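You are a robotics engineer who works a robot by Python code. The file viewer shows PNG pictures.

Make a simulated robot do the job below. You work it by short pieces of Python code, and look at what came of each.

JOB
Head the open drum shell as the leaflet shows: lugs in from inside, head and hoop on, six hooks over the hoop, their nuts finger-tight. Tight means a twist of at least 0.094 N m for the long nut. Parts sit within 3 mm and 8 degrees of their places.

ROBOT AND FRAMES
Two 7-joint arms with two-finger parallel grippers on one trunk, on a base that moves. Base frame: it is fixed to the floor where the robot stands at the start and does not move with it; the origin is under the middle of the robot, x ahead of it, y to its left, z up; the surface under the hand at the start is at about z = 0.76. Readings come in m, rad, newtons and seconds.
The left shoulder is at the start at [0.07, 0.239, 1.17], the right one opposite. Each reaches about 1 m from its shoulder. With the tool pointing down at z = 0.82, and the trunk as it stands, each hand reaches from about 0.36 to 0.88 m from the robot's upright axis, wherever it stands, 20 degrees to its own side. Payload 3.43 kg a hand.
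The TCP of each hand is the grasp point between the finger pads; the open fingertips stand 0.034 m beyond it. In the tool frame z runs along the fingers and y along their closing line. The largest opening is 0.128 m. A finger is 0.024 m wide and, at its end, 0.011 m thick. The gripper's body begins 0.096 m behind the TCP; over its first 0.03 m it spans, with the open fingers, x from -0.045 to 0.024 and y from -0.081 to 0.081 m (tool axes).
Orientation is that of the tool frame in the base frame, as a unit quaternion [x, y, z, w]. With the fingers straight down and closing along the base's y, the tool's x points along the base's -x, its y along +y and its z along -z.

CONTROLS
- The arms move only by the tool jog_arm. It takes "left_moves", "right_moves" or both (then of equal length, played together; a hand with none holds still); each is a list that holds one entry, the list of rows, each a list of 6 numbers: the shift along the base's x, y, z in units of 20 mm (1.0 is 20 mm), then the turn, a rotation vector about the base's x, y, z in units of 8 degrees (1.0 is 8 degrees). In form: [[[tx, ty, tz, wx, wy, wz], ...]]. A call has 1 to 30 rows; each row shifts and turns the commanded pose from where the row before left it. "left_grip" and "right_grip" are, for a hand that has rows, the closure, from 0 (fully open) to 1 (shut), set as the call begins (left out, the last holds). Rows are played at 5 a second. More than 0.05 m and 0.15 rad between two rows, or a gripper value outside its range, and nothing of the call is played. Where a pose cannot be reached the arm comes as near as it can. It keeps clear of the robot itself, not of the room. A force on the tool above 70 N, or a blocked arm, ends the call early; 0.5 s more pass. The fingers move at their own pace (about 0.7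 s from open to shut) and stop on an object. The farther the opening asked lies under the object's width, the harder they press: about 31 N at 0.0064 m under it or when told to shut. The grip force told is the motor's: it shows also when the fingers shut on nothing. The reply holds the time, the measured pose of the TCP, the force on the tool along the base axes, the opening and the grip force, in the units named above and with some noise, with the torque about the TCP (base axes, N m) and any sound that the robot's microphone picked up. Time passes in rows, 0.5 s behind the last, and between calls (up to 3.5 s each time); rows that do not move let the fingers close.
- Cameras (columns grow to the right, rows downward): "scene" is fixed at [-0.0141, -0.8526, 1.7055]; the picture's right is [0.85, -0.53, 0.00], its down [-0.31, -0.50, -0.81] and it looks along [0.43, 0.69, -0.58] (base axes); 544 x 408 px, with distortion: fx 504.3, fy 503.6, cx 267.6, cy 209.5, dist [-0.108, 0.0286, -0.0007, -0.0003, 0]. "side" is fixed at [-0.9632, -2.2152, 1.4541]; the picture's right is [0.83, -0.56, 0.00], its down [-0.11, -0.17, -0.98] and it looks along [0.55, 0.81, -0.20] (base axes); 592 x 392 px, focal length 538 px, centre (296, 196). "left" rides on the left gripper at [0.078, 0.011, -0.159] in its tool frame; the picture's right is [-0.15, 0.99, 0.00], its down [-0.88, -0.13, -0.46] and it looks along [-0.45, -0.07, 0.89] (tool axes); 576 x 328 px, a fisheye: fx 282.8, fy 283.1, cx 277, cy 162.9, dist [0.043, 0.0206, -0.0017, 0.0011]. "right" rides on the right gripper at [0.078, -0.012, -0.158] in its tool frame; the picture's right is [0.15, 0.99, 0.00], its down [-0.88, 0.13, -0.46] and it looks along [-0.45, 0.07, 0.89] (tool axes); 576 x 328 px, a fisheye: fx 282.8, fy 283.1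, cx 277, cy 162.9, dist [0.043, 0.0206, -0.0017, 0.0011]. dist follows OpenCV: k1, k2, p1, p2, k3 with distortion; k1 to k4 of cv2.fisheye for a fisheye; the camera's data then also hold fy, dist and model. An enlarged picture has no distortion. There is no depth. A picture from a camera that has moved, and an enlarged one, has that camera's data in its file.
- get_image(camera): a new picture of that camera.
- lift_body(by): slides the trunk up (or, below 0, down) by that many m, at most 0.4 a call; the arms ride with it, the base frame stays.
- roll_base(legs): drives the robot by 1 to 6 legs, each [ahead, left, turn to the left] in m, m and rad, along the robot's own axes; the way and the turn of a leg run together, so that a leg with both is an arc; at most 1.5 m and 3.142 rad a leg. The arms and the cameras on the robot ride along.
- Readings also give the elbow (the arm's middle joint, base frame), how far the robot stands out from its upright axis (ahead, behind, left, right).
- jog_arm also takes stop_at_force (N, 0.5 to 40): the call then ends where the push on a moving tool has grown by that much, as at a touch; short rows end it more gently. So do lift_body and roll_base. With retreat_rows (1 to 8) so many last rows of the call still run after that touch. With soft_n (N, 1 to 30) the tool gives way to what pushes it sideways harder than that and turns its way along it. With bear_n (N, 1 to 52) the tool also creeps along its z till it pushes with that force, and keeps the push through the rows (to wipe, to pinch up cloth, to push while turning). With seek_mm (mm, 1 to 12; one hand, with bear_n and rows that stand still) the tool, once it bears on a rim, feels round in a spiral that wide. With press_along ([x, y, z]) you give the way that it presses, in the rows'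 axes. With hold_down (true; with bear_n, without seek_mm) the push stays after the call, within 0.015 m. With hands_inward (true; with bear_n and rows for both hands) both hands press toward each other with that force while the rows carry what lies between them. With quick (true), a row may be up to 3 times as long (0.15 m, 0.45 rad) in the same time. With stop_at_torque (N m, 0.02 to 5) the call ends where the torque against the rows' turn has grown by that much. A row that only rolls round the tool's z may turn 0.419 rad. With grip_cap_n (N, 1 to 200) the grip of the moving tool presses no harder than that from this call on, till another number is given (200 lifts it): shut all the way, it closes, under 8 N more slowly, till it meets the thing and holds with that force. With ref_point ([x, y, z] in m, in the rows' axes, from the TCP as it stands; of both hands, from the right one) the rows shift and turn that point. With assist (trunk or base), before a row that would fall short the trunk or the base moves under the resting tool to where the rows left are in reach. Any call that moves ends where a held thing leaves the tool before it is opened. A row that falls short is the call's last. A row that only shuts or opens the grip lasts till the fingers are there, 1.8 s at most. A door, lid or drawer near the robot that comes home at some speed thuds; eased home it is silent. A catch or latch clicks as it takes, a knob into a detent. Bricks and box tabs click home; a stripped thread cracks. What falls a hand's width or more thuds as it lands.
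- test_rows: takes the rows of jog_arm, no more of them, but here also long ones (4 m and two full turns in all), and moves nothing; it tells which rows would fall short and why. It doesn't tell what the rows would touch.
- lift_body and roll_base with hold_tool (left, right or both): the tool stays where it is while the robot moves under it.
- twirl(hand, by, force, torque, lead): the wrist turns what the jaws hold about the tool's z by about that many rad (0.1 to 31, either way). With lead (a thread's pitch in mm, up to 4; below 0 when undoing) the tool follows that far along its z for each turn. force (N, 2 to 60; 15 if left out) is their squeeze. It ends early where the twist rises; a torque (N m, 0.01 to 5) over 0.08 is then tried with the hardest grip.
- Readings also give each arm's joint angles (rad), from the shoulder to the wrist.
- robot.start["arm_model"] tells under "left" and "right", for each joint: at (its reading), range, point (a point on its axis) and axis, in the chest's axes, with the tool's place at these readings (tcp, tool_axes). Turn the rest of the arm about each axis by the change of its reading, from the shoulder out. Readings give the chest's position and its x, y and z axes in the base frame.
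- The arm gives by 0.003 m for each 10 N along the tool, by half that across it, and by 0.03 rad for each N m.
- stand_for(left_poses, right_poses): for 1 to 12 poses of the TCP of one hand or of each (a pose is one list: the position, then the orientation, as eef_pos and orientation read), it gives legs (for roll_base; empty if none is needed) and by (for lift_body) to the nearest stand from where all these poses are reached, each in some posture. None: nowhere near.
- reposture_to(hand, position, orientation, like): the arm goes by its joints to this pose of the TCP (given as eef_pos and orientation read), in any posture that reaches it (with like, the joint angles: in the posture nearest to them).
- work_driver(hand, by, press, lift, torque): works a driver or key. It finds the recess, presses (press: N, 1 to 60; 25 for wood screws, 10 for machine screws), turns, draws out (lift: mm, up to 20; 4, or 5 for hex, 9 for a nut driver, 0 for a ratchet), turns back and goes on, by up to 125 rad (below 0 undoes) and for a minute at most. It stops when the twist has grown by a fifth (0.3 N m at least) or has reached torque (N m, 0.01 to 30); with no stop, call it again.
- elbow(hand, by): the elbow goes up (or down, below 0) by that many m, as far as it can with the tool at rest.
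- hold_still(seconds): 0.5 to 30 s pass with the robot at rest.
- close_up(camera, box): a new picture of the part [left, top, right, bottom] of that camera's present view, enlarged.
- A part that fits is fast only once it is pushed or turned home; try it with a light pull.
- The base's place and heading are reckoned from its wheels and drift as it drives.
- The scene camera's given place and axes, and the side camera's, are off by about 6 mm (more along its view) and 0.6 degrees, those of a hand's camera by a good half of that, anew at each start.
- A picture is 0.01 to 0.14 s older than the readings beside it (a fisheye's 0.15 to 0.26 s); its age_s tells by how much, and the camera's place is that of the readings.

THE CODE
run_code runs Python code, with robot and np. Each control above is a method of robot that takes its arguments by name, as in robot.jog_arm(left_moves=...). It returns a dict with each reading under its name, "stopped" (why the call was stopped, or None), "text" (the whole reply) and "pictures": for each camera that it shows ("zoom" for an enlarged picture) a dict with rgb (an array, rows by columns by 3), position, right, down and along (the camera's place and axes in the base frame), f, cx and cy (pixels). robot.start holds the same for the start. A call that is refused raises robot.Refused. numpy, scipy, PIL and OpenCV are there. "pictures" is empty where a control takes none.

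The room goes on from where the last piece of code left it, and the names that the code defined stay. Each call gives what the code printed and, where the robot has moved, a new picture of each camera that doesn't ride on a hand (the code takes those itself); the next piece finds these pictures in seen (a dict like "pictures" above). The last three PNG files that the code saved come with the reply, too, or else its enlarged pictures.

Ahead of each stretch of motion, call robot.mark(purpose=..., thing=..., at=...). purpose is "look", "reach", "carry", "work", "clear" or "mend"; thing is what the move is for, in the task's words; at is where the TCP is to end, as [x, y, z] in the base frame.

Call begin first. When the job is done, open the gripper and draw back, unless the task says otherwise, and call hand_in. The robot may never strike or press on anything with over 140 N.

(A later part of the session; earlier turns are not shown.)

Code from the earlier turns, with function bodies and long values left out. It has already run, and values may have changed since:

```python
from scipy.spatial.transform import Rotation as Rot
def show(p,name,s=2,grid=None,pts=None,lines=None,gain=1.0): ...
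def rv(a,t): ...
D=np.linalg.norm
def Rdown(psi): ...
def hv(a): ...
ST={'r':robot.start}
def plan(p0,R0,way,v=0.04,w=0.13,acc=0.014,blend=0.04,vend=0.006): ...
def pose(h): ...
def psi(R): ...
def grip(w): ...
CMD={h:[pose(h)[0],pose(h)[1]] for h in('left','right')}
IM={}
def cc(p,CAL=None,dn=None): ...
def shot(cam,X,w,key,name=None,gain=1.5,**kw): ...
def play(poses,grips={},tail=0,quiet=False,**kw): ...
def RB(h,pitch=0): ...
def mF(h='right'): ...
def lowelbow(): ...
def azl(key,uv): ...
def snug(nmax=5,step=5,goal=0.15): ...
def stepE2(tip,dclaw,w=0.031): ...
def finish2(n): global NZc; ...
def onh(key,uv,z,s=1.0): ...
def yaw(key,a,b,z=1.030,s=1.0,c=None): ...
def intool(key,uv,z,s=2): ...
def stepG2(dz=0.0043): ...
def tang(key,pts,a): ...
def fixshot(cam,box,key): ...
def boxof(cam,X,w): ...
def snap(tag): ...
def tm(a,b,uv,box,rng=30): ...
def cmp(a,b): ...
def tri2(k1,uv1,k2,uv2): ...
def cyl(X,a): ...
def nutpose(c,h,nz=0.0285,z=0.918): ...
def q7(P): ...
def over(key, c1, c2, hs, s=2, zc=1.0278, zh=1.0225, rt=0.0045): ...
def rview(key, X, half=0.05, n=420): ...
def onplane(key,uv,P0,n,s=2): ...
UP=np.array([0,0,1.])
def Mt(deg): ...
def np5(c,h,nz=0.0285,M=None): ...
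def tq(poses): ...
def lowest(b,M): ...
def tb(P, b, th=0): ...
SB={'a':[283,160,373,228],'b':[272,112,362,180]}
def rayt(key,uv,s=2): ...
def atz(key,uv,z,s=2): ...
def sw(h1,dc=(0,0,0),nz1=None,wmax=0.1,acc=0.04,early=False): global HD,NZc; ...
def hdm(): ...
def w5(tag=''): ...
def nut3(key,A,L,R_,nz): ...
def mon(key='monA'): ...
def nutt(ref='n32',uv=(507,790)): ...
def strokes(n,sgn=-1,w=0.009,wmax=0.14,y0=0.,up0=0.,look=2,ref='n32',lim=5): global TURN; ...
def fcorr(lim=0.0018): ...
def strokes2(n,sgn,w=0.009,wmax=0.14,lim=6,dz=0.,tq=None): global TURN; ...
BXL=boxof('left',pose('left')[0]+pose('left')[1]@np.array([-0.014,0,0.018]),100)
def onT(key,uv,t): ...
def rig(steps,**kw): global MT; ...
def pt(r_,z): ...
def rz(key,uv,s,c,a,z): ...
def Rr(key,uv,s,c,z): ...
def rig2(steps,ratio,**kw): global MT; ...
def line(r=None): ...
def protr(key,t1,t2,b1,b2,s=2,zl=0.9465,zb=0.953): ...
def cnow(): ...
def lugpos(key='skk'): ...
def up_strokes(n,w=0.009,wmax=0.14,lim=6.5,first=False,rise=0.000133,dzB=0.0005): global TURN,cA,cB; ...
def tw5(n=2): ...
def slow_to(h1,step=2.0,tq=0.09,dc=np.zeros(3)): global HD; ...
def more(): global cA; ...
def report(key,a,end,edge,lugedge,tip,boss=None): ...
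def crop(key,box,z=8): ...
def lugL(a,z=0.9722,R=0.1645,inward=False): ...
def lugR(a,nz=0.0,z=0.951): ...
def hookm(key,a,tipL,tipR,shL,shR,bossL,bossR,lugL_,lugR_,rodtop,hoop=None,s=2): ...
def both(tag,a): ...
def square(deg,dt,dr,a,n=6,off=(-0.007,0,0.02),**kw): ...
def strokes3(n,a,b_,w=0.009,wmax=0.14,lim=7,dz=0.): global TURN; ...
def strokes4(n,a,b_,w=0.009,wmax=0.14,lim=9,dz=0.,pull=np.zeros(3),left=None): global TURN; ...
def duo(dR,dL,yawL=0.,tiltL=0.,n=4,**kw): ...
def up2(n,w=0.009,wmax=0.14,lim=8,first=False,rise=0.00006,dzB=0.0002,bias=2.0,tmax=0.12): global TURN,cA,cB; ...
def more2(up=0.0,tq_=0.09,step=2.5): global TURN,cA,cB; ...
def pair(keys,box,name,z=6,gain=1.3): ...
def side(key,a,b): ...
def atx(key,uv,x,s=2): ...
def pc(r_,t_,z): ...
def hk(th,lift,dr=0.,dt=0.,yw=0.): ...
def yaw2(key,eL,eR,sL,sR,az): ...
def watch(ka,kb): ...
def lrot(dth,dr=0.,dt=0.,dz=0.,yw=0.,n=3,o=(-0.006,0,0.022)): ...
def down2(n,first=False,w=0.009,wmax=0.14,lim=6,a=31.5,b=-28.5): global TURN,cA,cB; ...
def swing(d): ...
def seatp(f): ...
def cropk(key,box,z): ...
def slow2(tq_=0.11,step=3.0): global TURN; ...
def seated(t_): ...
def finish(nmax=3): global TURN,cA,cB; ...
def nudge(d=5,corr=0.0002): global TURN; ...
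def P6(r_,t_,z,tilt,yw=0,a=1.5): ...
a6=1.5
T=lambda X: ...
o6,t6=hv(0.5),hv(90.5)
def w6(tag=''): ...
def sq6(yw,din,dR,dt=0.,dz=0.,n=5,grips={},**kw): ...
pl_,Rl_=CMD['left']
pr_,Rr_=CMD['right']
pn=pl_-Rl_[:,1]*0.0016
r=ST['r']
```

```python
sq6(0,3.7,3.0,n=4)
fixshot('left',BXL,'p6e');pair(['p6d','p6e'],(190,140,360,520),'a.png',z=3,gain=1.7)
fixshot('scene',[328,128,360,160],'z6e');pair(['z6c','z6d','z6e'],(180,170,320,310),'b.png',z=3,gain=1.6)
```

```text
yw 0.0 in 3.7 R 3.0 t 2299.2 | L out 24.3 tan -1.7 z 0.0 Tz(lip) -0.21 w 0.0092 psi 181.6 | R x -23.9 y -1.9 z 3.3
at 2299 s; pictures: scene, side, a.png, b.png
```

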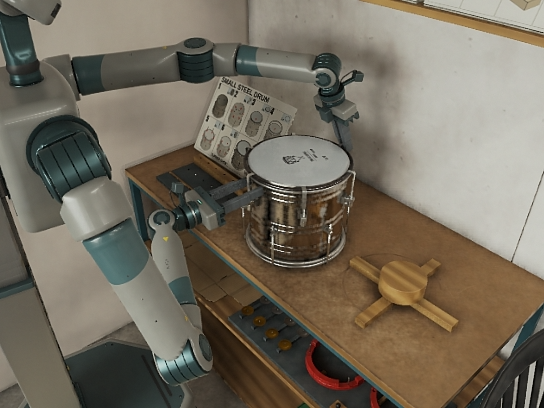

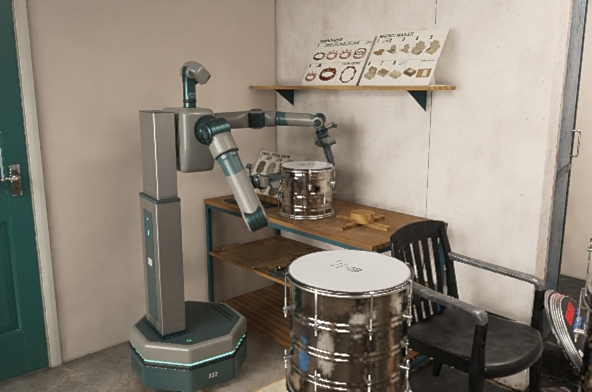

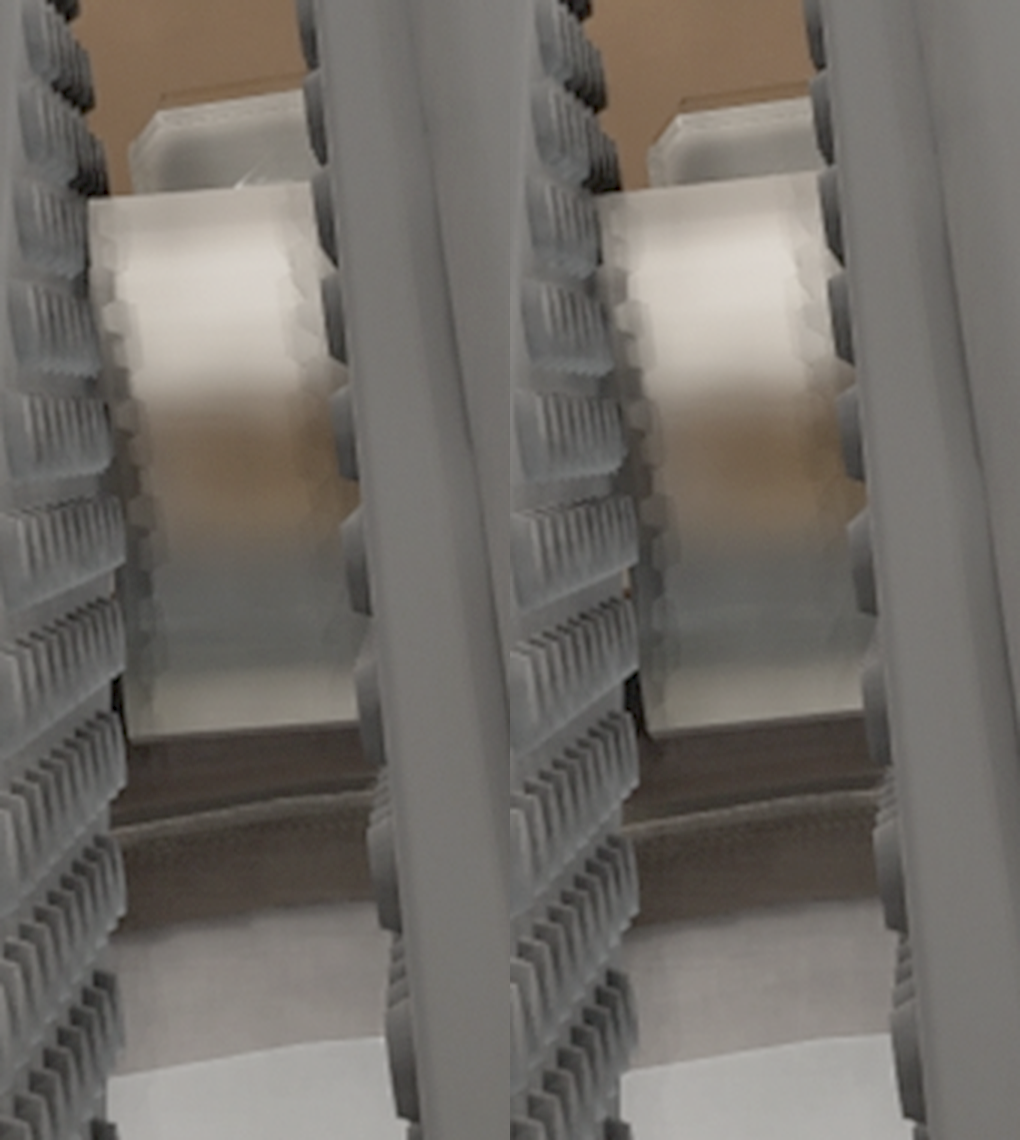

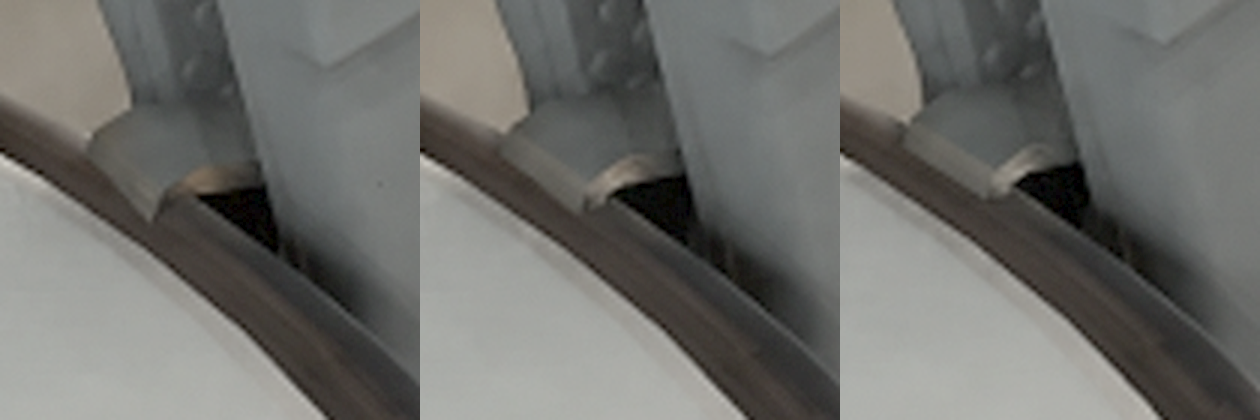

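```python
def rock(seq,tail=2,**kw):
    """seq: cumulative (yaw deg, left in mm, right in mm) per row"""
    pl,Rl=CMD['left'];pr,Rr=CMD['right'];o=np.array([-0.018,0,0.007]);g=pl+Rl@o;P={'left':[],'right':[]}
    for yw,din,dR in seq:
        Rn=rv(UP,np.radians(yw))@Rl
        P['left'].append((g-o6*din*1e-3-Rn@o,Rn));P['right'].append((pr+hv(1.5)*dR*1e-3,Rr))
    r=play(P,quiet=True,tail=tail,**kw);w6('rock');return r
rock([(0,1,1),(0,2,2),(-1.5,3,3),(-3.5,3.3,3.1),(-5.5,3.5,3.2),(-6,3.6,3.2),(-4.5,3.7,3.2),(-2.5,3.8,3.2),(-0.5,3.9,3.2),(0,4,3.2)])
fixshot('left',BXL,'p6f');pair(['p6e','p6f'],(190,140,360,520),'a.png',z=3,gain=1.7)
fixshot('scene',[328,128,360,160],'z6f');pair(['z6d','z6e','z6f'],(180,170,320,310),'b.png',z=3,gain=1.6)
```

```text
rock t 2301.7 | L out 27.8 tan -0.4 z -0.0 Tz(lip) -0.27 w 0.0092 psi 181.5 | R x -32.7 y -2.9 z 4.1
at 2302 s; pictures: scene, side, a.png, b.png
```

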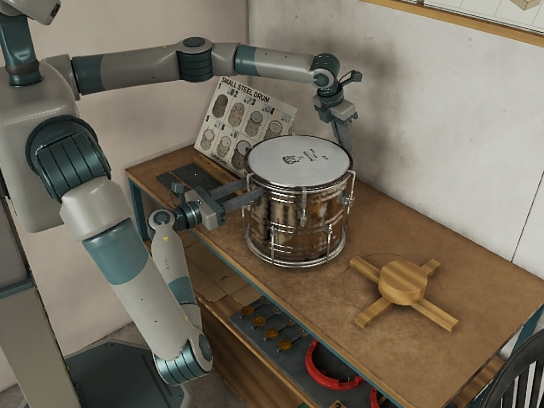

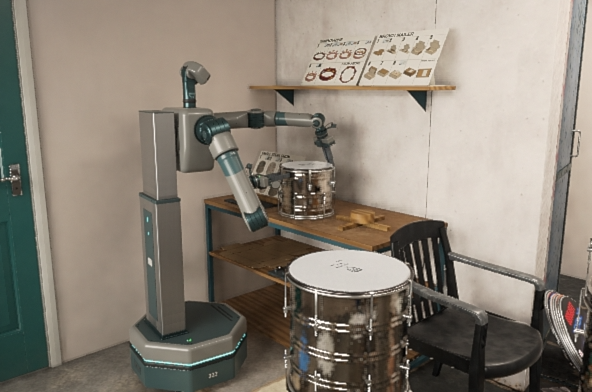

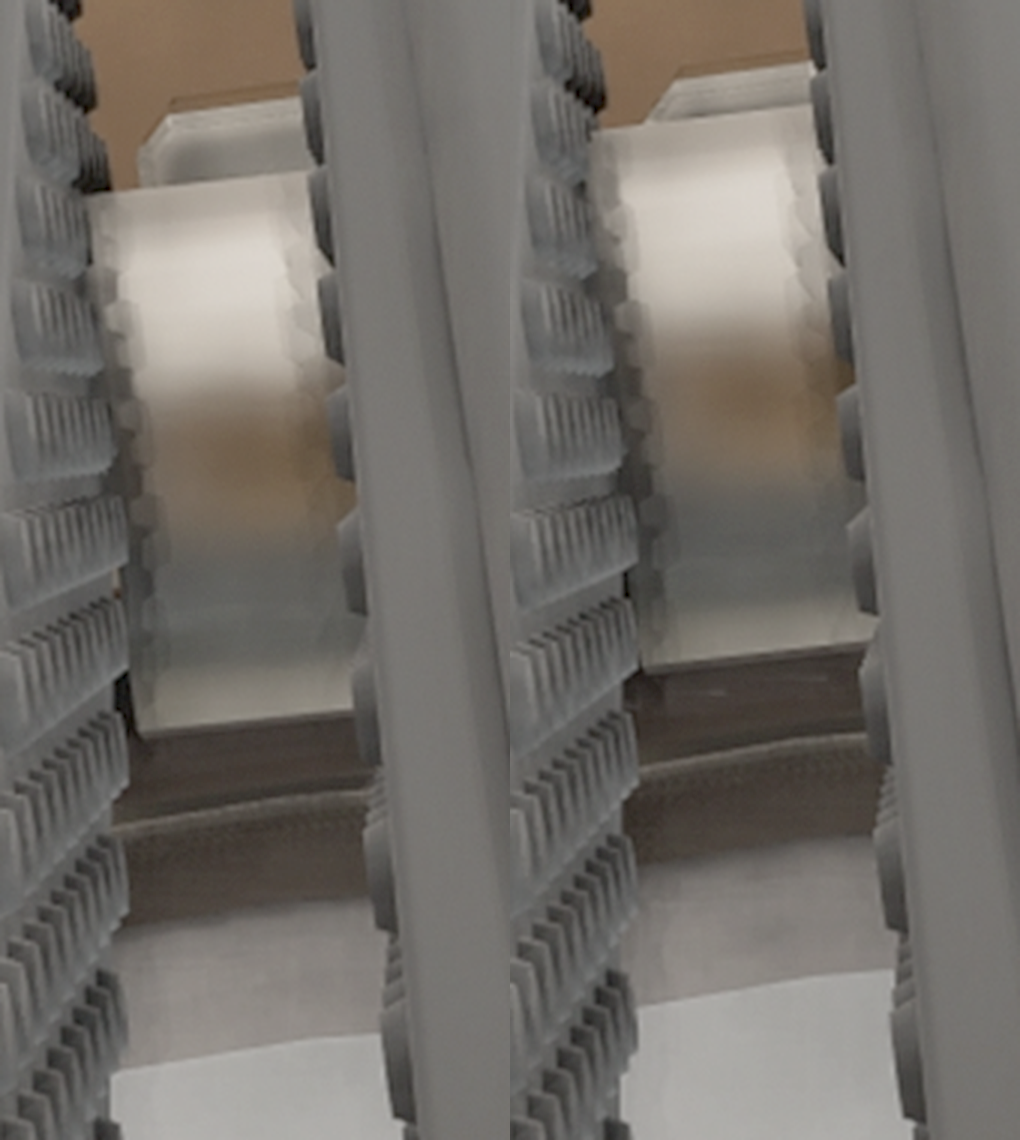

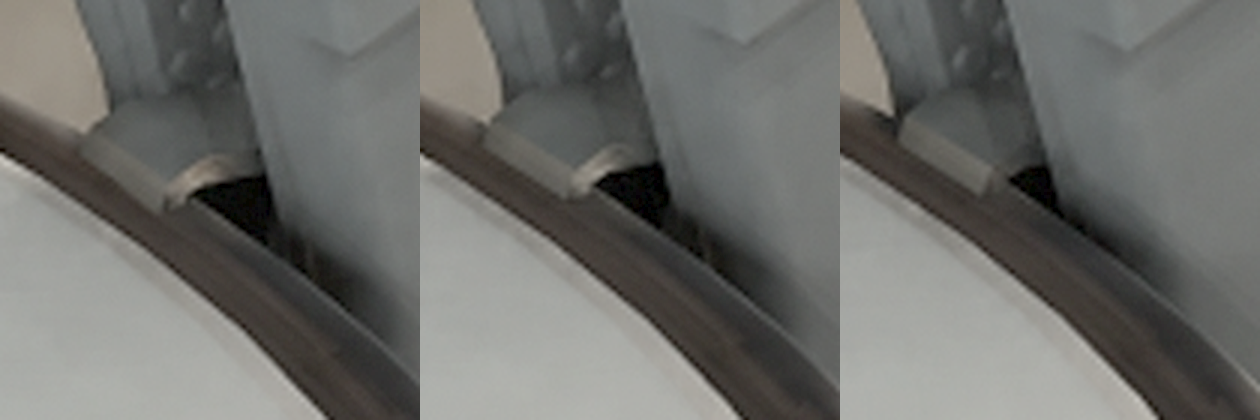

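```python
rock([(0,-1.5,-1.8),(0,-4,-4.6),(0,-6.5,-7.6),(0,-8.3,-10),(0,-8.7,-11.5)],tail=1)
pl_,Rl_=CMD['left'];print(((pose('left')[0]-pl_)*1e3).round(1),ST['r']['left_joint angles'])
pn=pl_+Rl_@np.array([0.0175,0,-0.007])
PL=[(pl_,Rl_)]*2+plan(pl_,Rl_,[(pn,Rl_)],v=0.008)
t=tq({'left':PL+[(pn+o6*0.004,Rl_)]});print(t)
r=play({'left':PL if t.startswith('every') else PL[:3]},{'left':grip(0.017)},tail=1)
fixshot('left',BXL,'p6g');show(cc(IM['p6g']),'a.png',s=2,gain=1.6)
fixshot('scene',[328,128,360,160],'z6g');show(cc(IM['z6g']),'b.png',s=2,gain=1.5)
```

```text
rock t 2303.3 | L out -2.5 tan 5.7 z 0.3 Tz(lip) -0.09 w 0.0092 psi 181.5 | R x -2.1 y -1.7 z -0.3 
[ 1.   3.1 -1.2] [1.63, -0.222, -1.682, 0.606, 1.428, -1.314, -2.253]
every row is in reach
l t 2306.1 p [0.8545 0.1177 1.0509] psi -178.2 F [-0.2, 0.0, -0.5] T [0.0, -0.03, 0.0] w 0.0171 0.0 err [ 0.9 -1.  -1.4] [0.2 0.3 0.7] rows 6
  >> stops so far: 1
at 2306 s; pictures: scene, side, a.png, b.png
```

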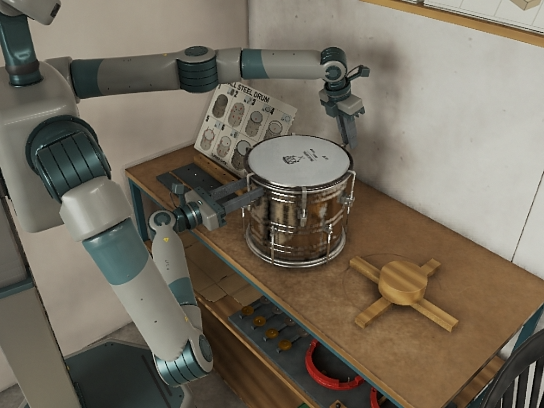

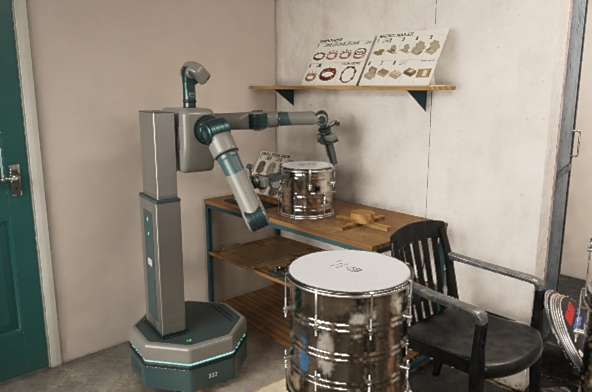

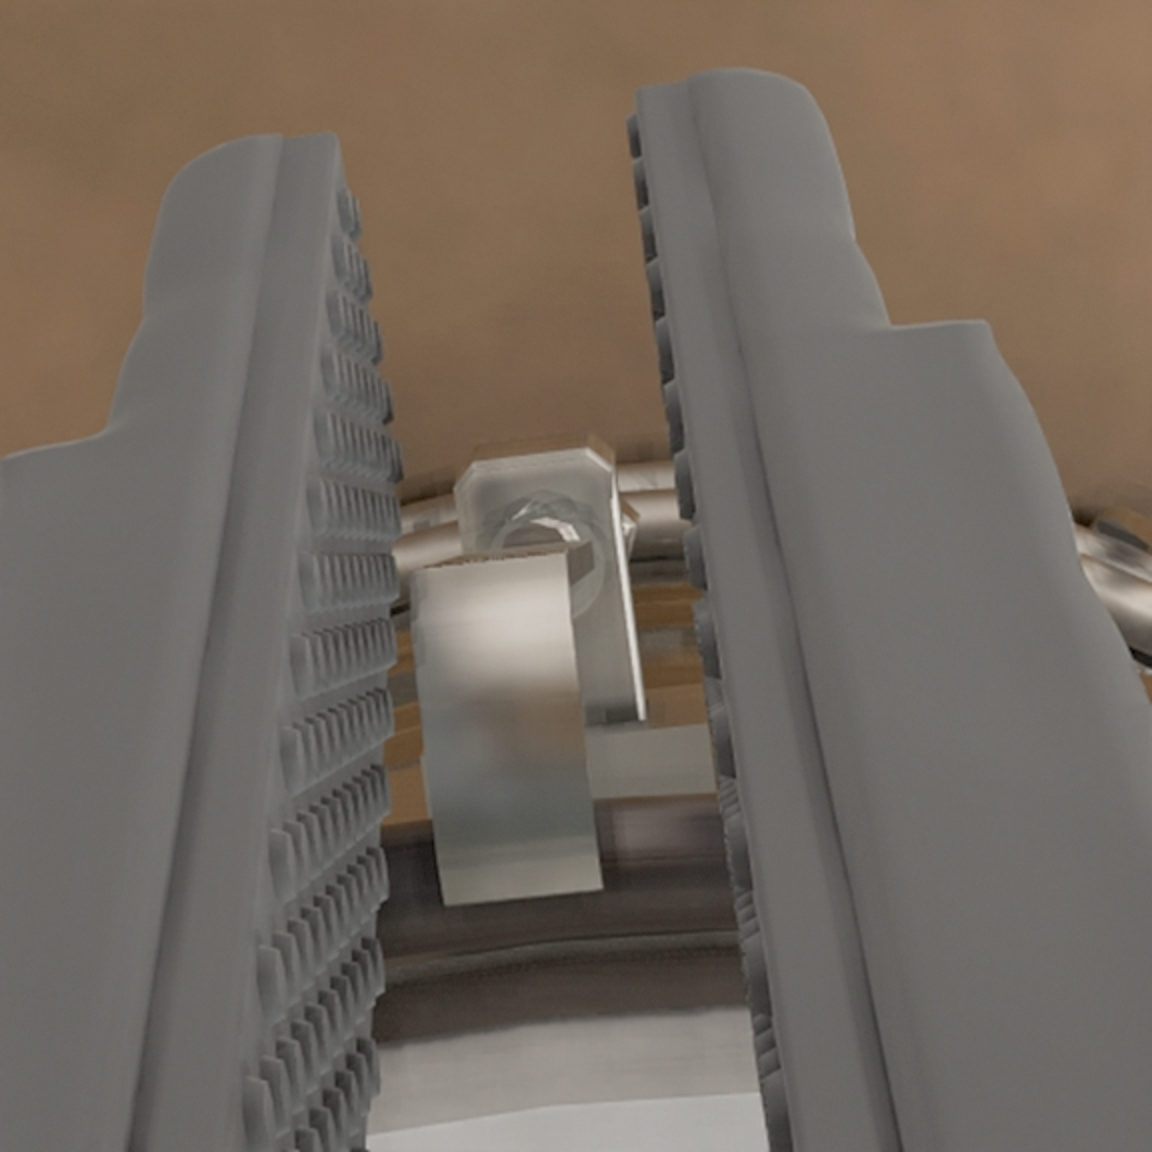

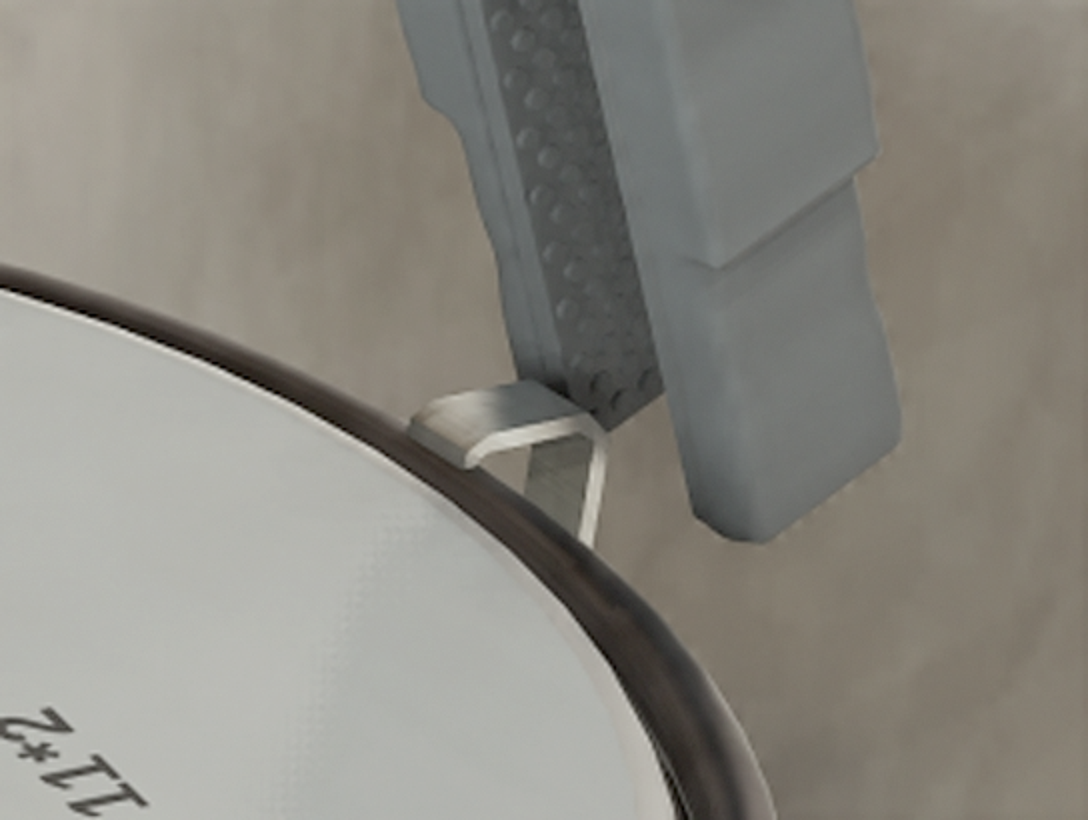

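```python
k=IM['p6g'];T=lambda X:(k['R'].T@(X-k['tcp'])*1e3).round(1)
print('tcp',cyl(k['tcp'],a6),'cmd',cyl(CMD['left'][0],a6))
for n_,uv,z in[('shL',(411,570),1.0232),('shR',(566,553),1.0232),('lipL',(444,905),1.0268),('lipR',(602,890),1.0268)]:
    X=onh('p6g',uv,z,2);print(n_,cyl(X,a6),T(X))
for n_,uv,z in[('hoop out',(400,823),1.020),('hoop out',(660,795),1.020),('hoop in',(400,962),1.020),('hoop in',(540,942),1.020),('hoop in',(720,932),1.020),('head',(540,1015),1.022),('lug tipCCW',(470,464),0.9485),('lug tipCW',(588,449),0.9485),('lug edge',(614,472),0.9485),('lug at boss',(643,718),0.9475),('boss',(712,726),0.953),('hole',(549,562),0.948)]:
    print(n_,cyl(onh('p6g',uv,z,2),a6))
print(((pose('right')[0]-CMD['right'][0])*1e3).round(1),mF())
```

```text
tcp r 173.5 t -6.3 z 1049.7 cmd r 172.3 t -6.0 z 1052.3
shL r 168.0 t 2.5 z 1023.2 [-14.1  -8.6  23.1]
shR r 167.8 t -7.4 z 1023.2 [-14.3   1.2  23. ]
lipL r 147.1 t 3.0 z 1026.8 [-32.5  -9.3  12.6]
lipR r 146.9 t -7.0 z 1026.8 [-32.8   0.7  12.5]
hoop out r 151.4 t 5.7 z 1020.0
hoop out r 151.1 t -11.2 z 1020.0
hoop in r 142.2 t 7.0 z 1020.0
hoop in r 142.4 t -2.3 z 1020.0
hoop in r 141.7 t -14.0 z 1020.0
head r 138.1 t -1.8 z 1022.0
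lug tipCCW r 168.2 t 2.8 z 948.5
lug tipCW r 168.2 t -7.5 z 948.5
lug edge r 165.9 t -9.5 z 948.5
lug at boss r 144.1 t -9.2 z 947.5
boss r 143.6 t -15.1 z 953.0
hole r 158.8 t -2.9 z 948.0
[-0.6 -0.2 -1.1] [-2.6 -1.  -0.7]
at 2306 s; pictures: none, as the robot has not moved
```

```python
pl_,Rl_=CMD['left'];pr_,Rr_=CMD['right'];pn=pl_-Rl_[:,1]*0.0036+Rl_[:,2]*0.002
robot.mark(purpose='mend',thing='claw of hook 6, pushed in over the hoop',at=list(map(float,pn-o6*0.008)))
r=play({'left':[((pl_+pn)/2,Rl_),(pn,Rl_),(pn,Rl_)]},{'left':1.0},quiet=True);w6('shut')
if D(mF('left'))<3 and r['left_gripper_width']<0.002:
    rock([(0,1.2,0.2),(0,2.8,0.8),(0,4.8,2.5),(0,6.8,4.5),(0,8.8,6.5),(0,10.8,8.3),(0,12.6,10),(0,13.8,11)])
fixshot('scene',[328,128,360,160],'z6h');pair(['z6g','z6h'],(160,140,360,330),'b.png',z=3,gain=1.6)
fixshot('left',BXL,'p6h');show(cc(IM['p6h']),'a.png',s=1.5,gain=1.6)
```

```text
shut t 2307.2 | L out -0.6 tan -0.6 z 0.8 Tz(lip) 0.01 w 0.0000 psi 181.8 | R x -2.1 y -0.5 z 0.2 
rock t 2309.5 | L out 30.9 tan -3.2 z 4.3 Tz(lip) -0.03 w 0.0000 psi 181.9 | R x -29.4 y -2.4 z 3.6
at 2309 s; pictures: scene, side, b.png, a.png
```

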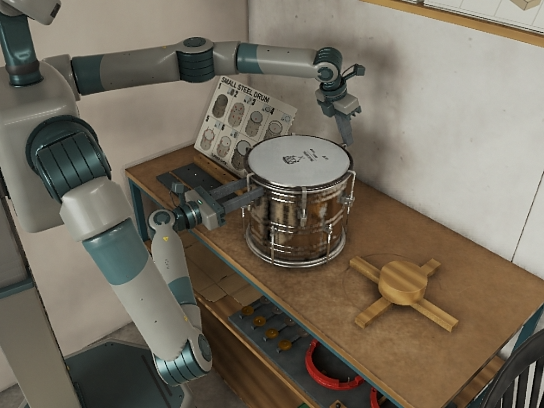

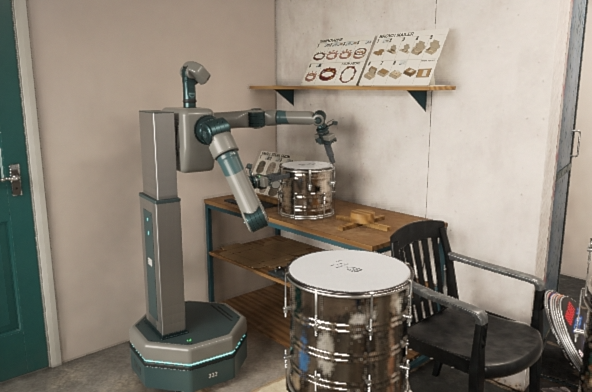

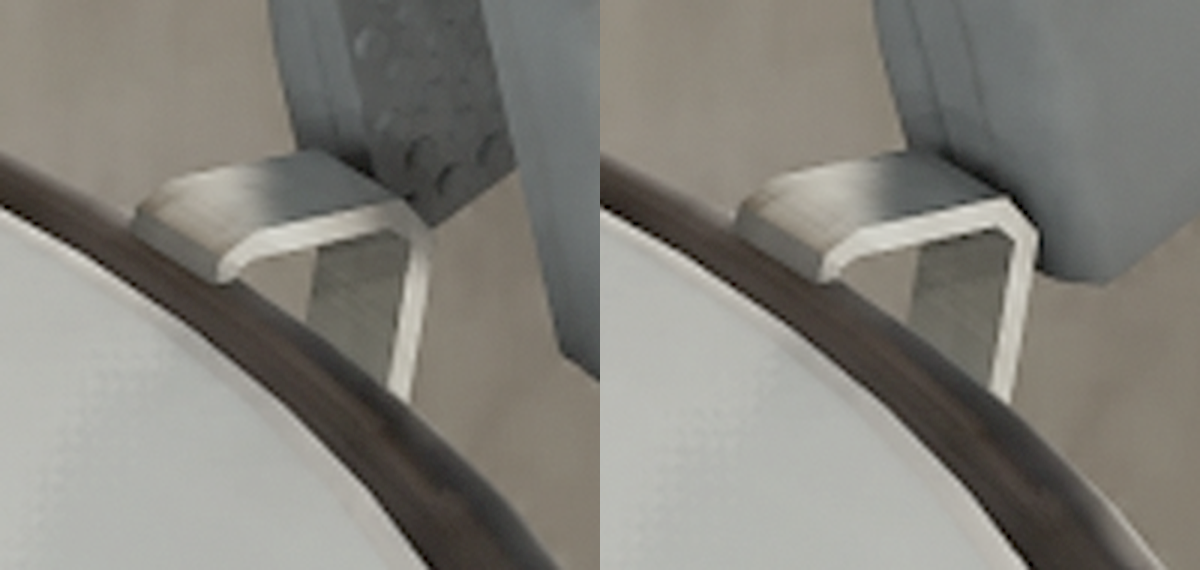

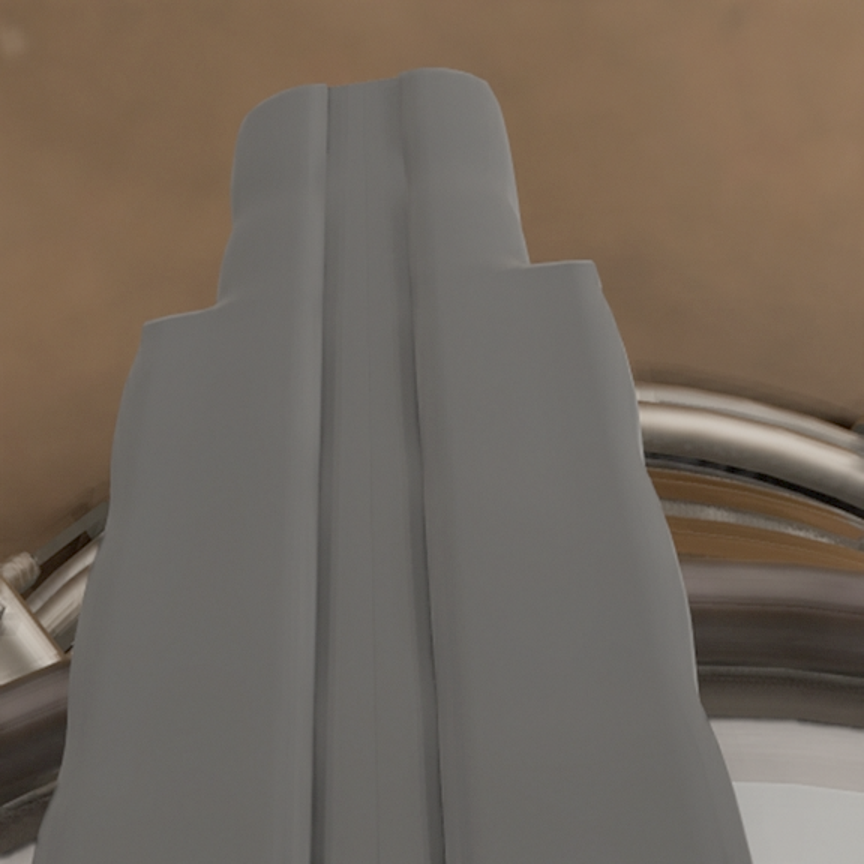

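```python
rock([(0,1.2,1.2),(0,2.6,2.6),(0,3.8,3.8),(0,4.5,4.5)])
fixshot('scene',[328,128,360,160],'z6i');pair(['z6h','z6i'],(160,140,360,330),'b.png',z=3,gain=1.6)
for h in('left','right'): print(h,((pose(h)[0]-CMD[h][0])*1e3).round(1),ST['r'][h+'_ft_torque'])
```

```text
rock t 2310.7 | L out 43.9 tan -3.2 z 5.3 Tz(lip) -0.12 w 0.0000 psi 182.1 | R x -42.7 y -4.1 z 4.6 
left [14.8  3.5  4.1] [-0.08, -1.16, -0.06]
right [-16.5  -0.4  -1.2] [-0.12, 0.17, -0.52]
at 2311 s; pictures: scene, side, b.png
```

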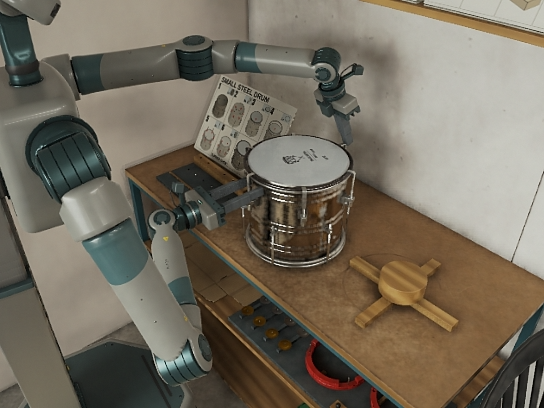

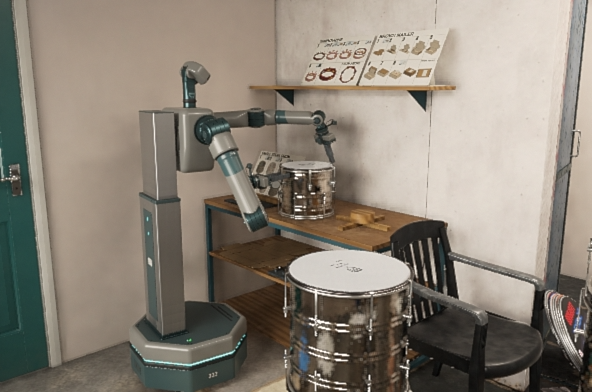

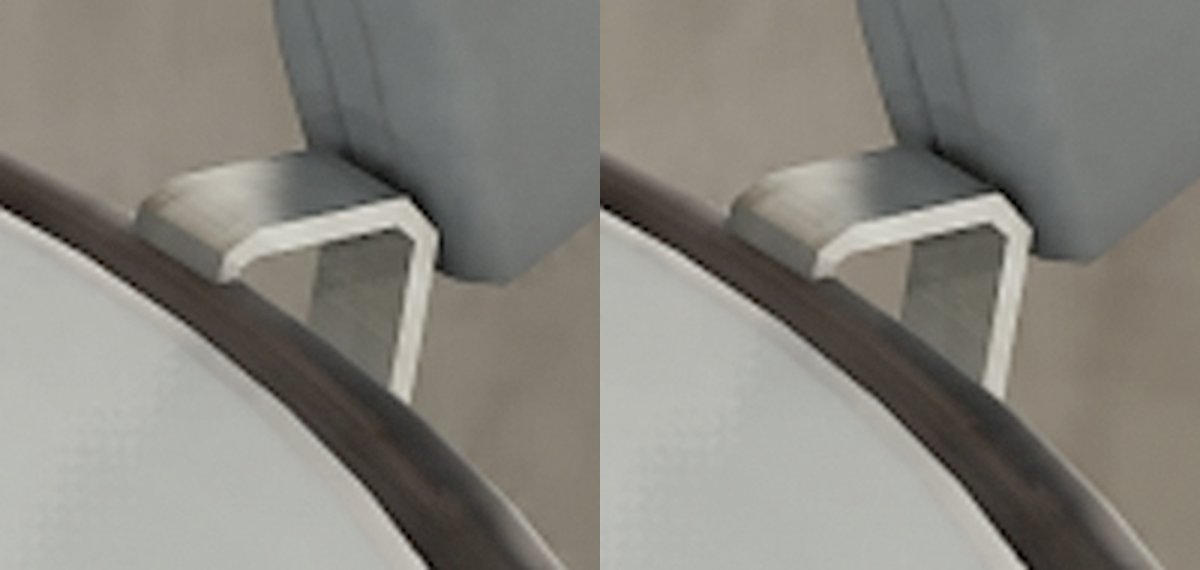

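```python
pl,Rl=CMD['left'];pr,Rr=CMD['right']
fs=[0.25,0.55,0.85,1]
r=play({'left':[(pl+(-o6*0.003-UP*0.003)*f,Rl) for f in fs],'right':[(pr+hv(1.5)*0.0033*f,Rr) for f in fs]},quiet=True,tail=3);w6('push')
fixshot('scene',[328,128,360,160],'z6j');pair(['z6i','z6j'],(160,140,360,330),'b.png',z=3,gain=1.6)
for h in('left','right'): print(h,((pose(h)[0]-CMD[h][0])*1e3).round(1),ST['r'][h+'_ft_torque'])
```

```text
push t 2312.2 | L out 51.3 tan -4.6 z 10.8 Tz(lip) 0.03 w 0.0000 psi 182.1 | R x -51.0 y -3.6 z 5.3 
left [16.7  4.7  7. ] [-0.16, -1.36, 0.1]
right [-19.8  -0.6  -1.2] [-0.09, 0.26, -0.43]
at 2312 s; pictures: scene, side, b.png
```

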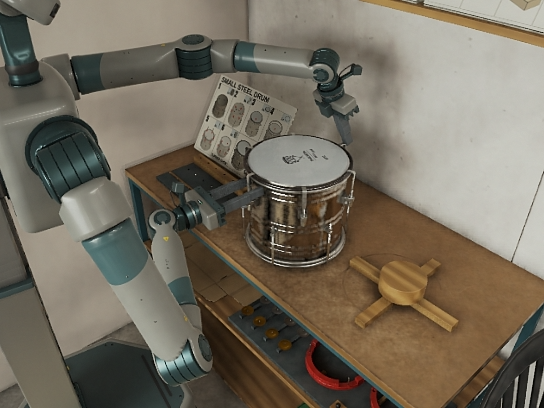

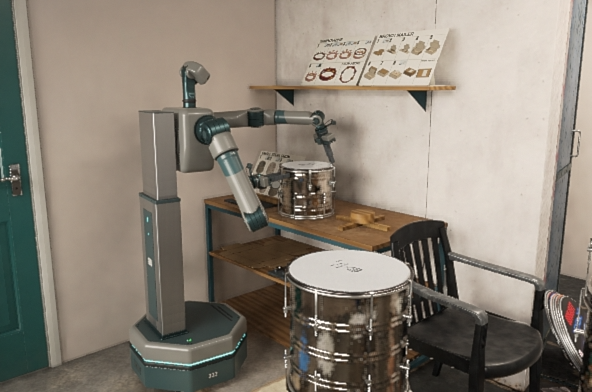

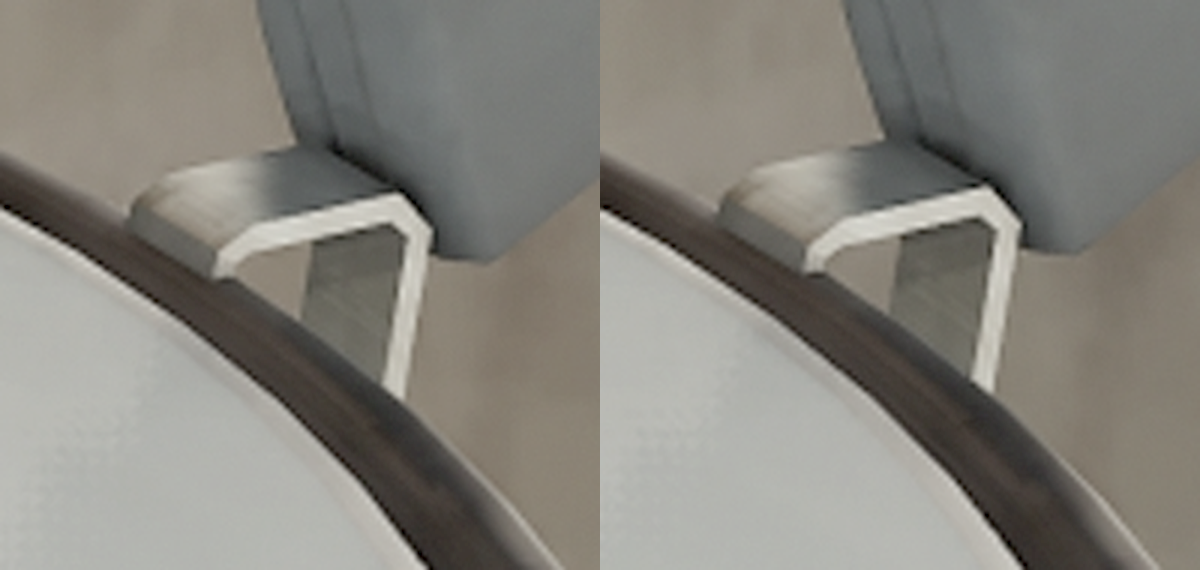

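```python
pl,Rl=CMD['left'];pr,Rr=CMD['right']
robot.mark(purpose='clear',thing='hook 6 and the shell',at=list(map(float,pl+o6*0.021+UP*0.012)))
fs=[0.08,0.22,0.4,0.58,0.76,0.9,1.0]
PL=[(pl+(o6*0.0175+UP*0.007+t6*0.003)*f,Rl) for f in fs];PR=[(pr-hv(1.5)*0.020*f,Rr) for f in fs]
pe=PL[-1][0]
PL+=[(pe+o6*0.002+UP*0.002,Rl),(pe+o6*0.003+UP*0.008,Rl),(pe+o6*0.001+UP*0.017,Rl),(pe-o6*0.003+UP*0.024,Rl)]
PR+=[(pr-hv(1.5)*d,Rr) for d in(0.024,0.030,0.036,0.04)]
t=tq({'left':PL,'right':PR});print(t)
r=play({'left':PL,'right':PR},tail=1);w6('off')
fixshot('scene',[328,128,360,160],'z6k');pair(['z6g','z6k'],(160,140,360,330),'b.png',z=3,gain=1.6)
fixshot('scene',SB['a'],'mA4');show(cc(IM['mA4']),'a.png',s=2,gain=1.3)
print([tm('mA2','mA4',uv,bx,rng=20) for uv,bx in[((195,650),(-34,-70,20,70)),((716,490),(-30,-50,30,56)),((245,352),(-44,-34,44,44)),((822,156),(-64,-40,60,44))]])
shot('right',pc(150,0,985),150,'bk5','c.png')
```

```text
every row is in reach
l t 2315.8 p [0.8476 0.1272 1.0774] psi -178.4 F [0.4, -0.3, -0.3] T [0.03, 0.06, 0.03] w 0.0 22.8 err [ 0.2  1.9 -1. ] [0.4 0.1 0.5] rows 12
r t 2315.8 p [0.4936 0.1143 0.9863] psi 0.2 F [-0.7, 0.3, 1.0] T [0.01, 0.01, 0.02] w 0.0495 0.2 err [-0.1 -1.  -0.5] [-0.2 -0.2  0.2] rows 12
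  >> stops so far: 1
off t 2315.8 | L out 0.4 tan -0.3 z -0.3 Tz(lip) 0.03 w 0.0000 psi 181.6 | R x -0.7 y 0.3 z 1.0 
[(array([10.3, -6.3]), 0.84), (array([  0.9, -11.9]), 0.77), (array([10.8, -6.3]), 0.94), (array([  0., -12.]), 0.95)]
at 2316 s; pictures: scene, side, b.png, a.png, c.png
```

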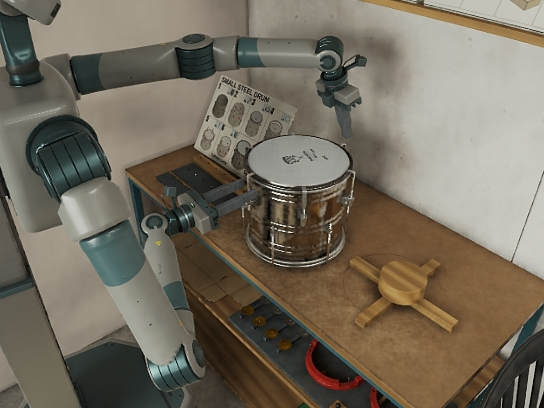

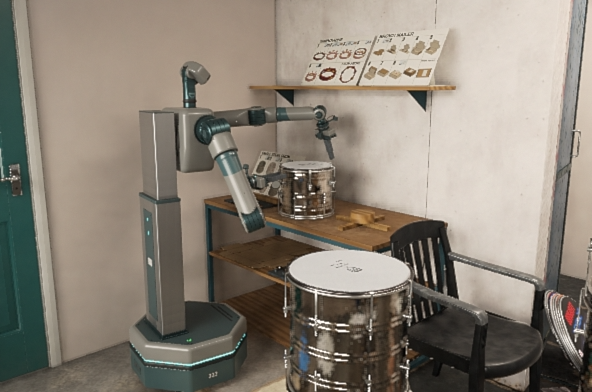

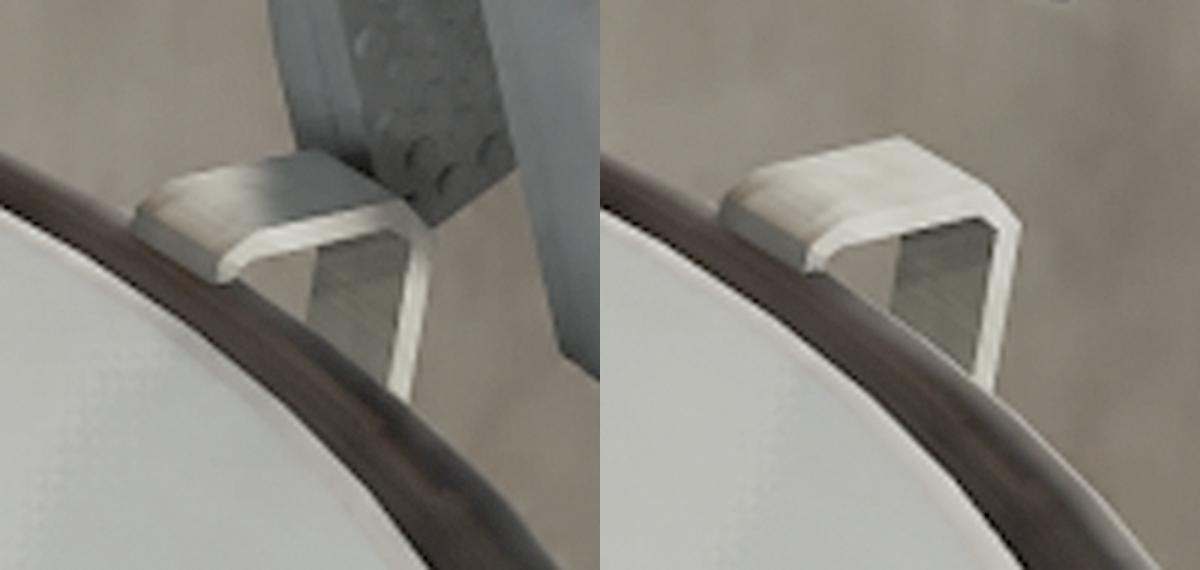

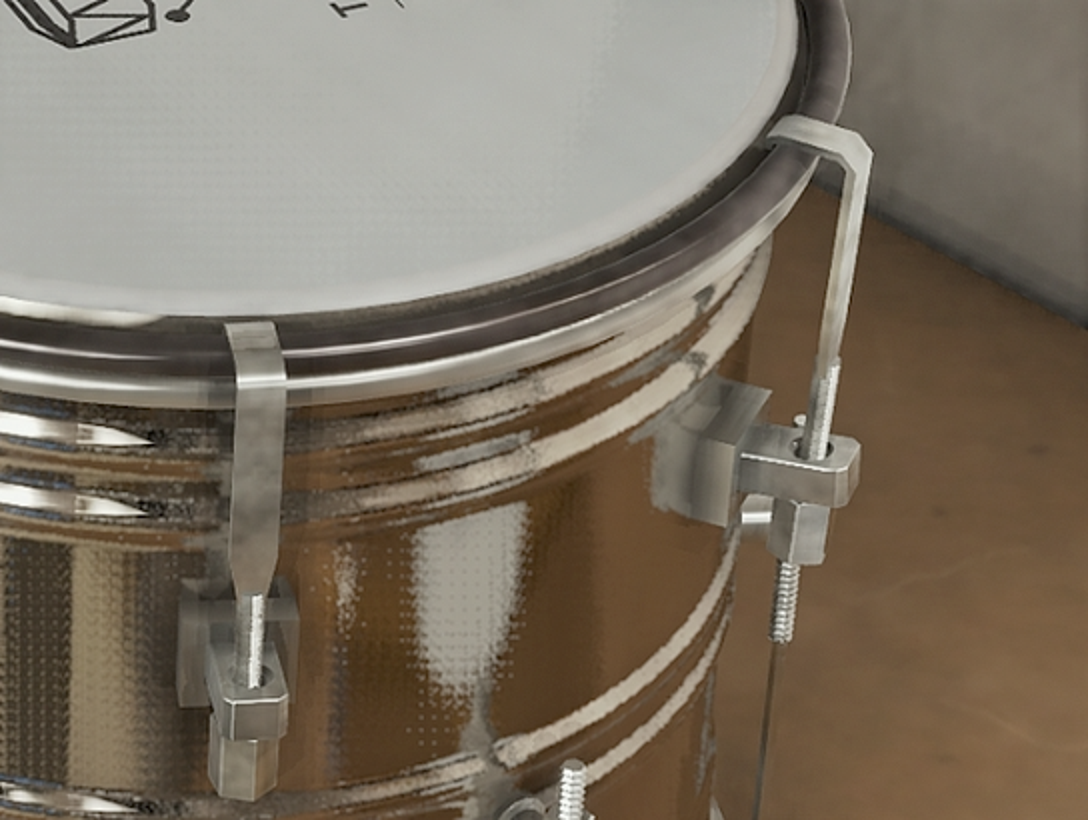

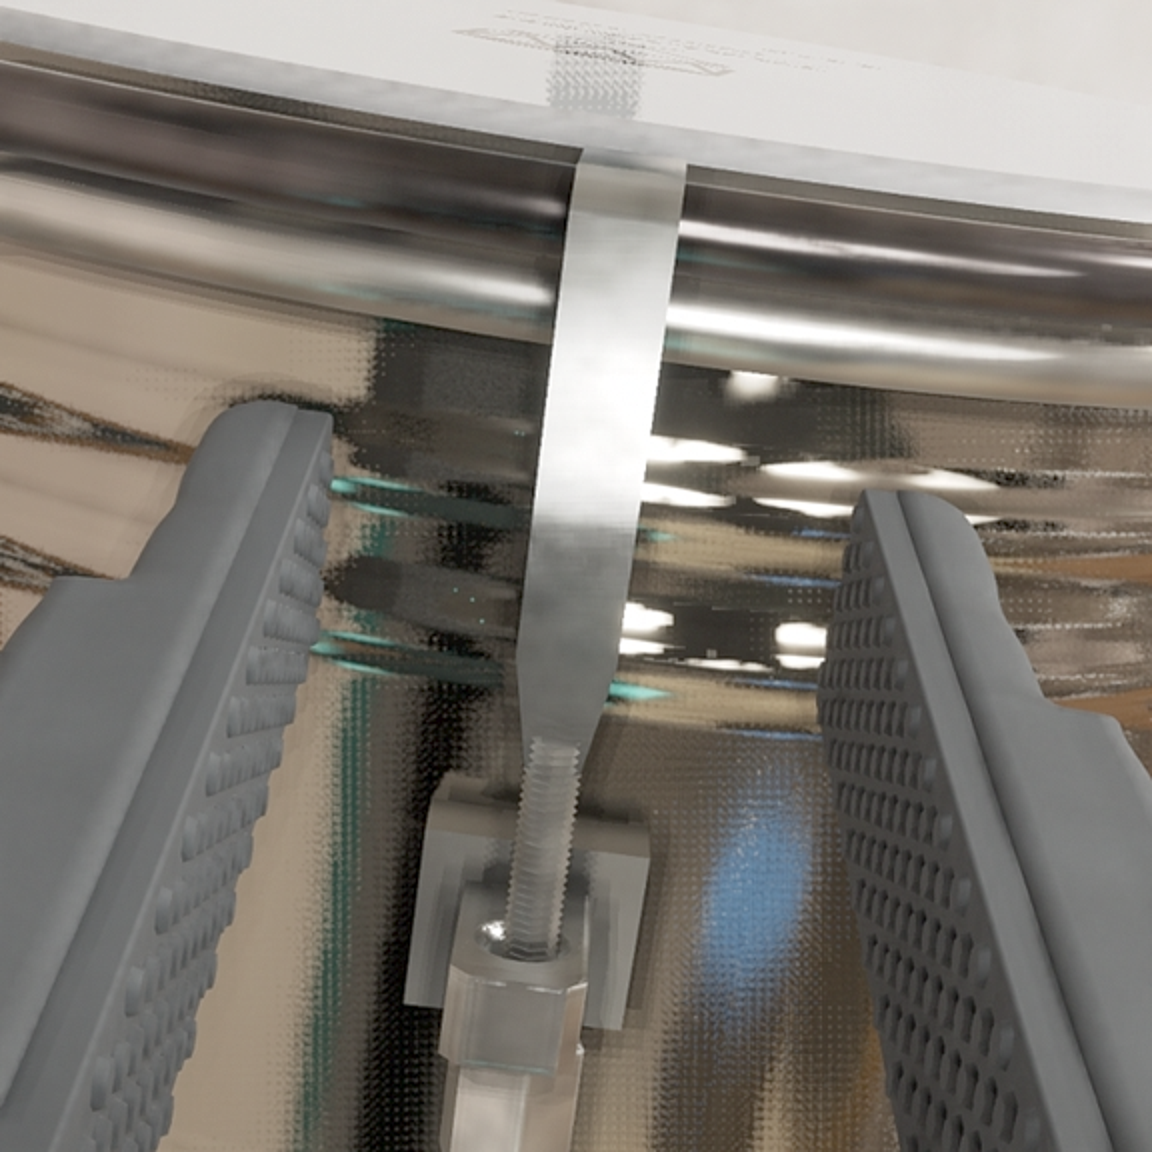

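```python
cD=np.array([0.6814,0.1205,0.0]);pl_,Rl_=CMD['left'];pr_,Rr_=CMD['right']
pA=lugL(122.3,z=1.086,R=0.165)
wl=[(np.r_[(cD+hv(60)*0.08)[:2],1.095],rv(hv(150),np.radians(-8))@Rdown(-120),0.1),pA]
PL=plan(pl_,Rl_,wl,v=0.035,w=0.13)
wr=[(pc(232,2,968),RB(3,-3),0.03)]+[(np.r_[(cD+hv(a)*0.242)[:2],0.956],RB(a-180),0.05) for a in(202,222)]+[(np.r_[(cD+hv(242.6)*0.228)[:2],0.954],RB(62.6))]
PR=plan(pr_,Rr_,wr,v=0.028,w=0.09)
t=tq({'left':PL,'right':PR});print(len(PL),len(PR),t)
if t.startswith('every'):
    robot.mark(purpose='mend',thing='lugs 2 and 4, to turn hook 6 to the front',at=list(map(float,pA[0])))
    r=play({'left':PL,'right':PR},{'left':grip(0.032),'right':grip(0.034)},tail=1)
    shot('left',np.r_[(cD+hv(122.3)*0.158)[:2],1.0],110,'h2c','a.png')
    shot('right',np.r_[(cD+hv(242.6)*0.16)[:2],0.96],150,'h4c','b.png')
    print(r['right_joint angles'])
```

```text
19 15 every row is in reach
l t 2321.0 p [0.5928 0.2604 1.0871] psi -57.2 F [-0.3, -0.1, 0.0] T [0.03, 0.03, 0.0] w 0.0319 0.2 err [-0.4  0.4  1.1] [-0.2  0.5  0.5] rows 20
r t 2321.0 p [ 0.5755 -0.0823  0.9534] psi 76.4 F [0.7, -0.7, -0.3] T [0.01, 0.0, 0.01] w 0.0337 0.1 err [-1.  -0.4 -0.6] [ 0.1 -0.   0.2] rows 20
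  >> stops so far: 1
[0.764, 1.269, -1.388, 1.726, -2.812, -0.757, 0.724]
at 2321 s; pictures: scene, side, a.png, b.png
```

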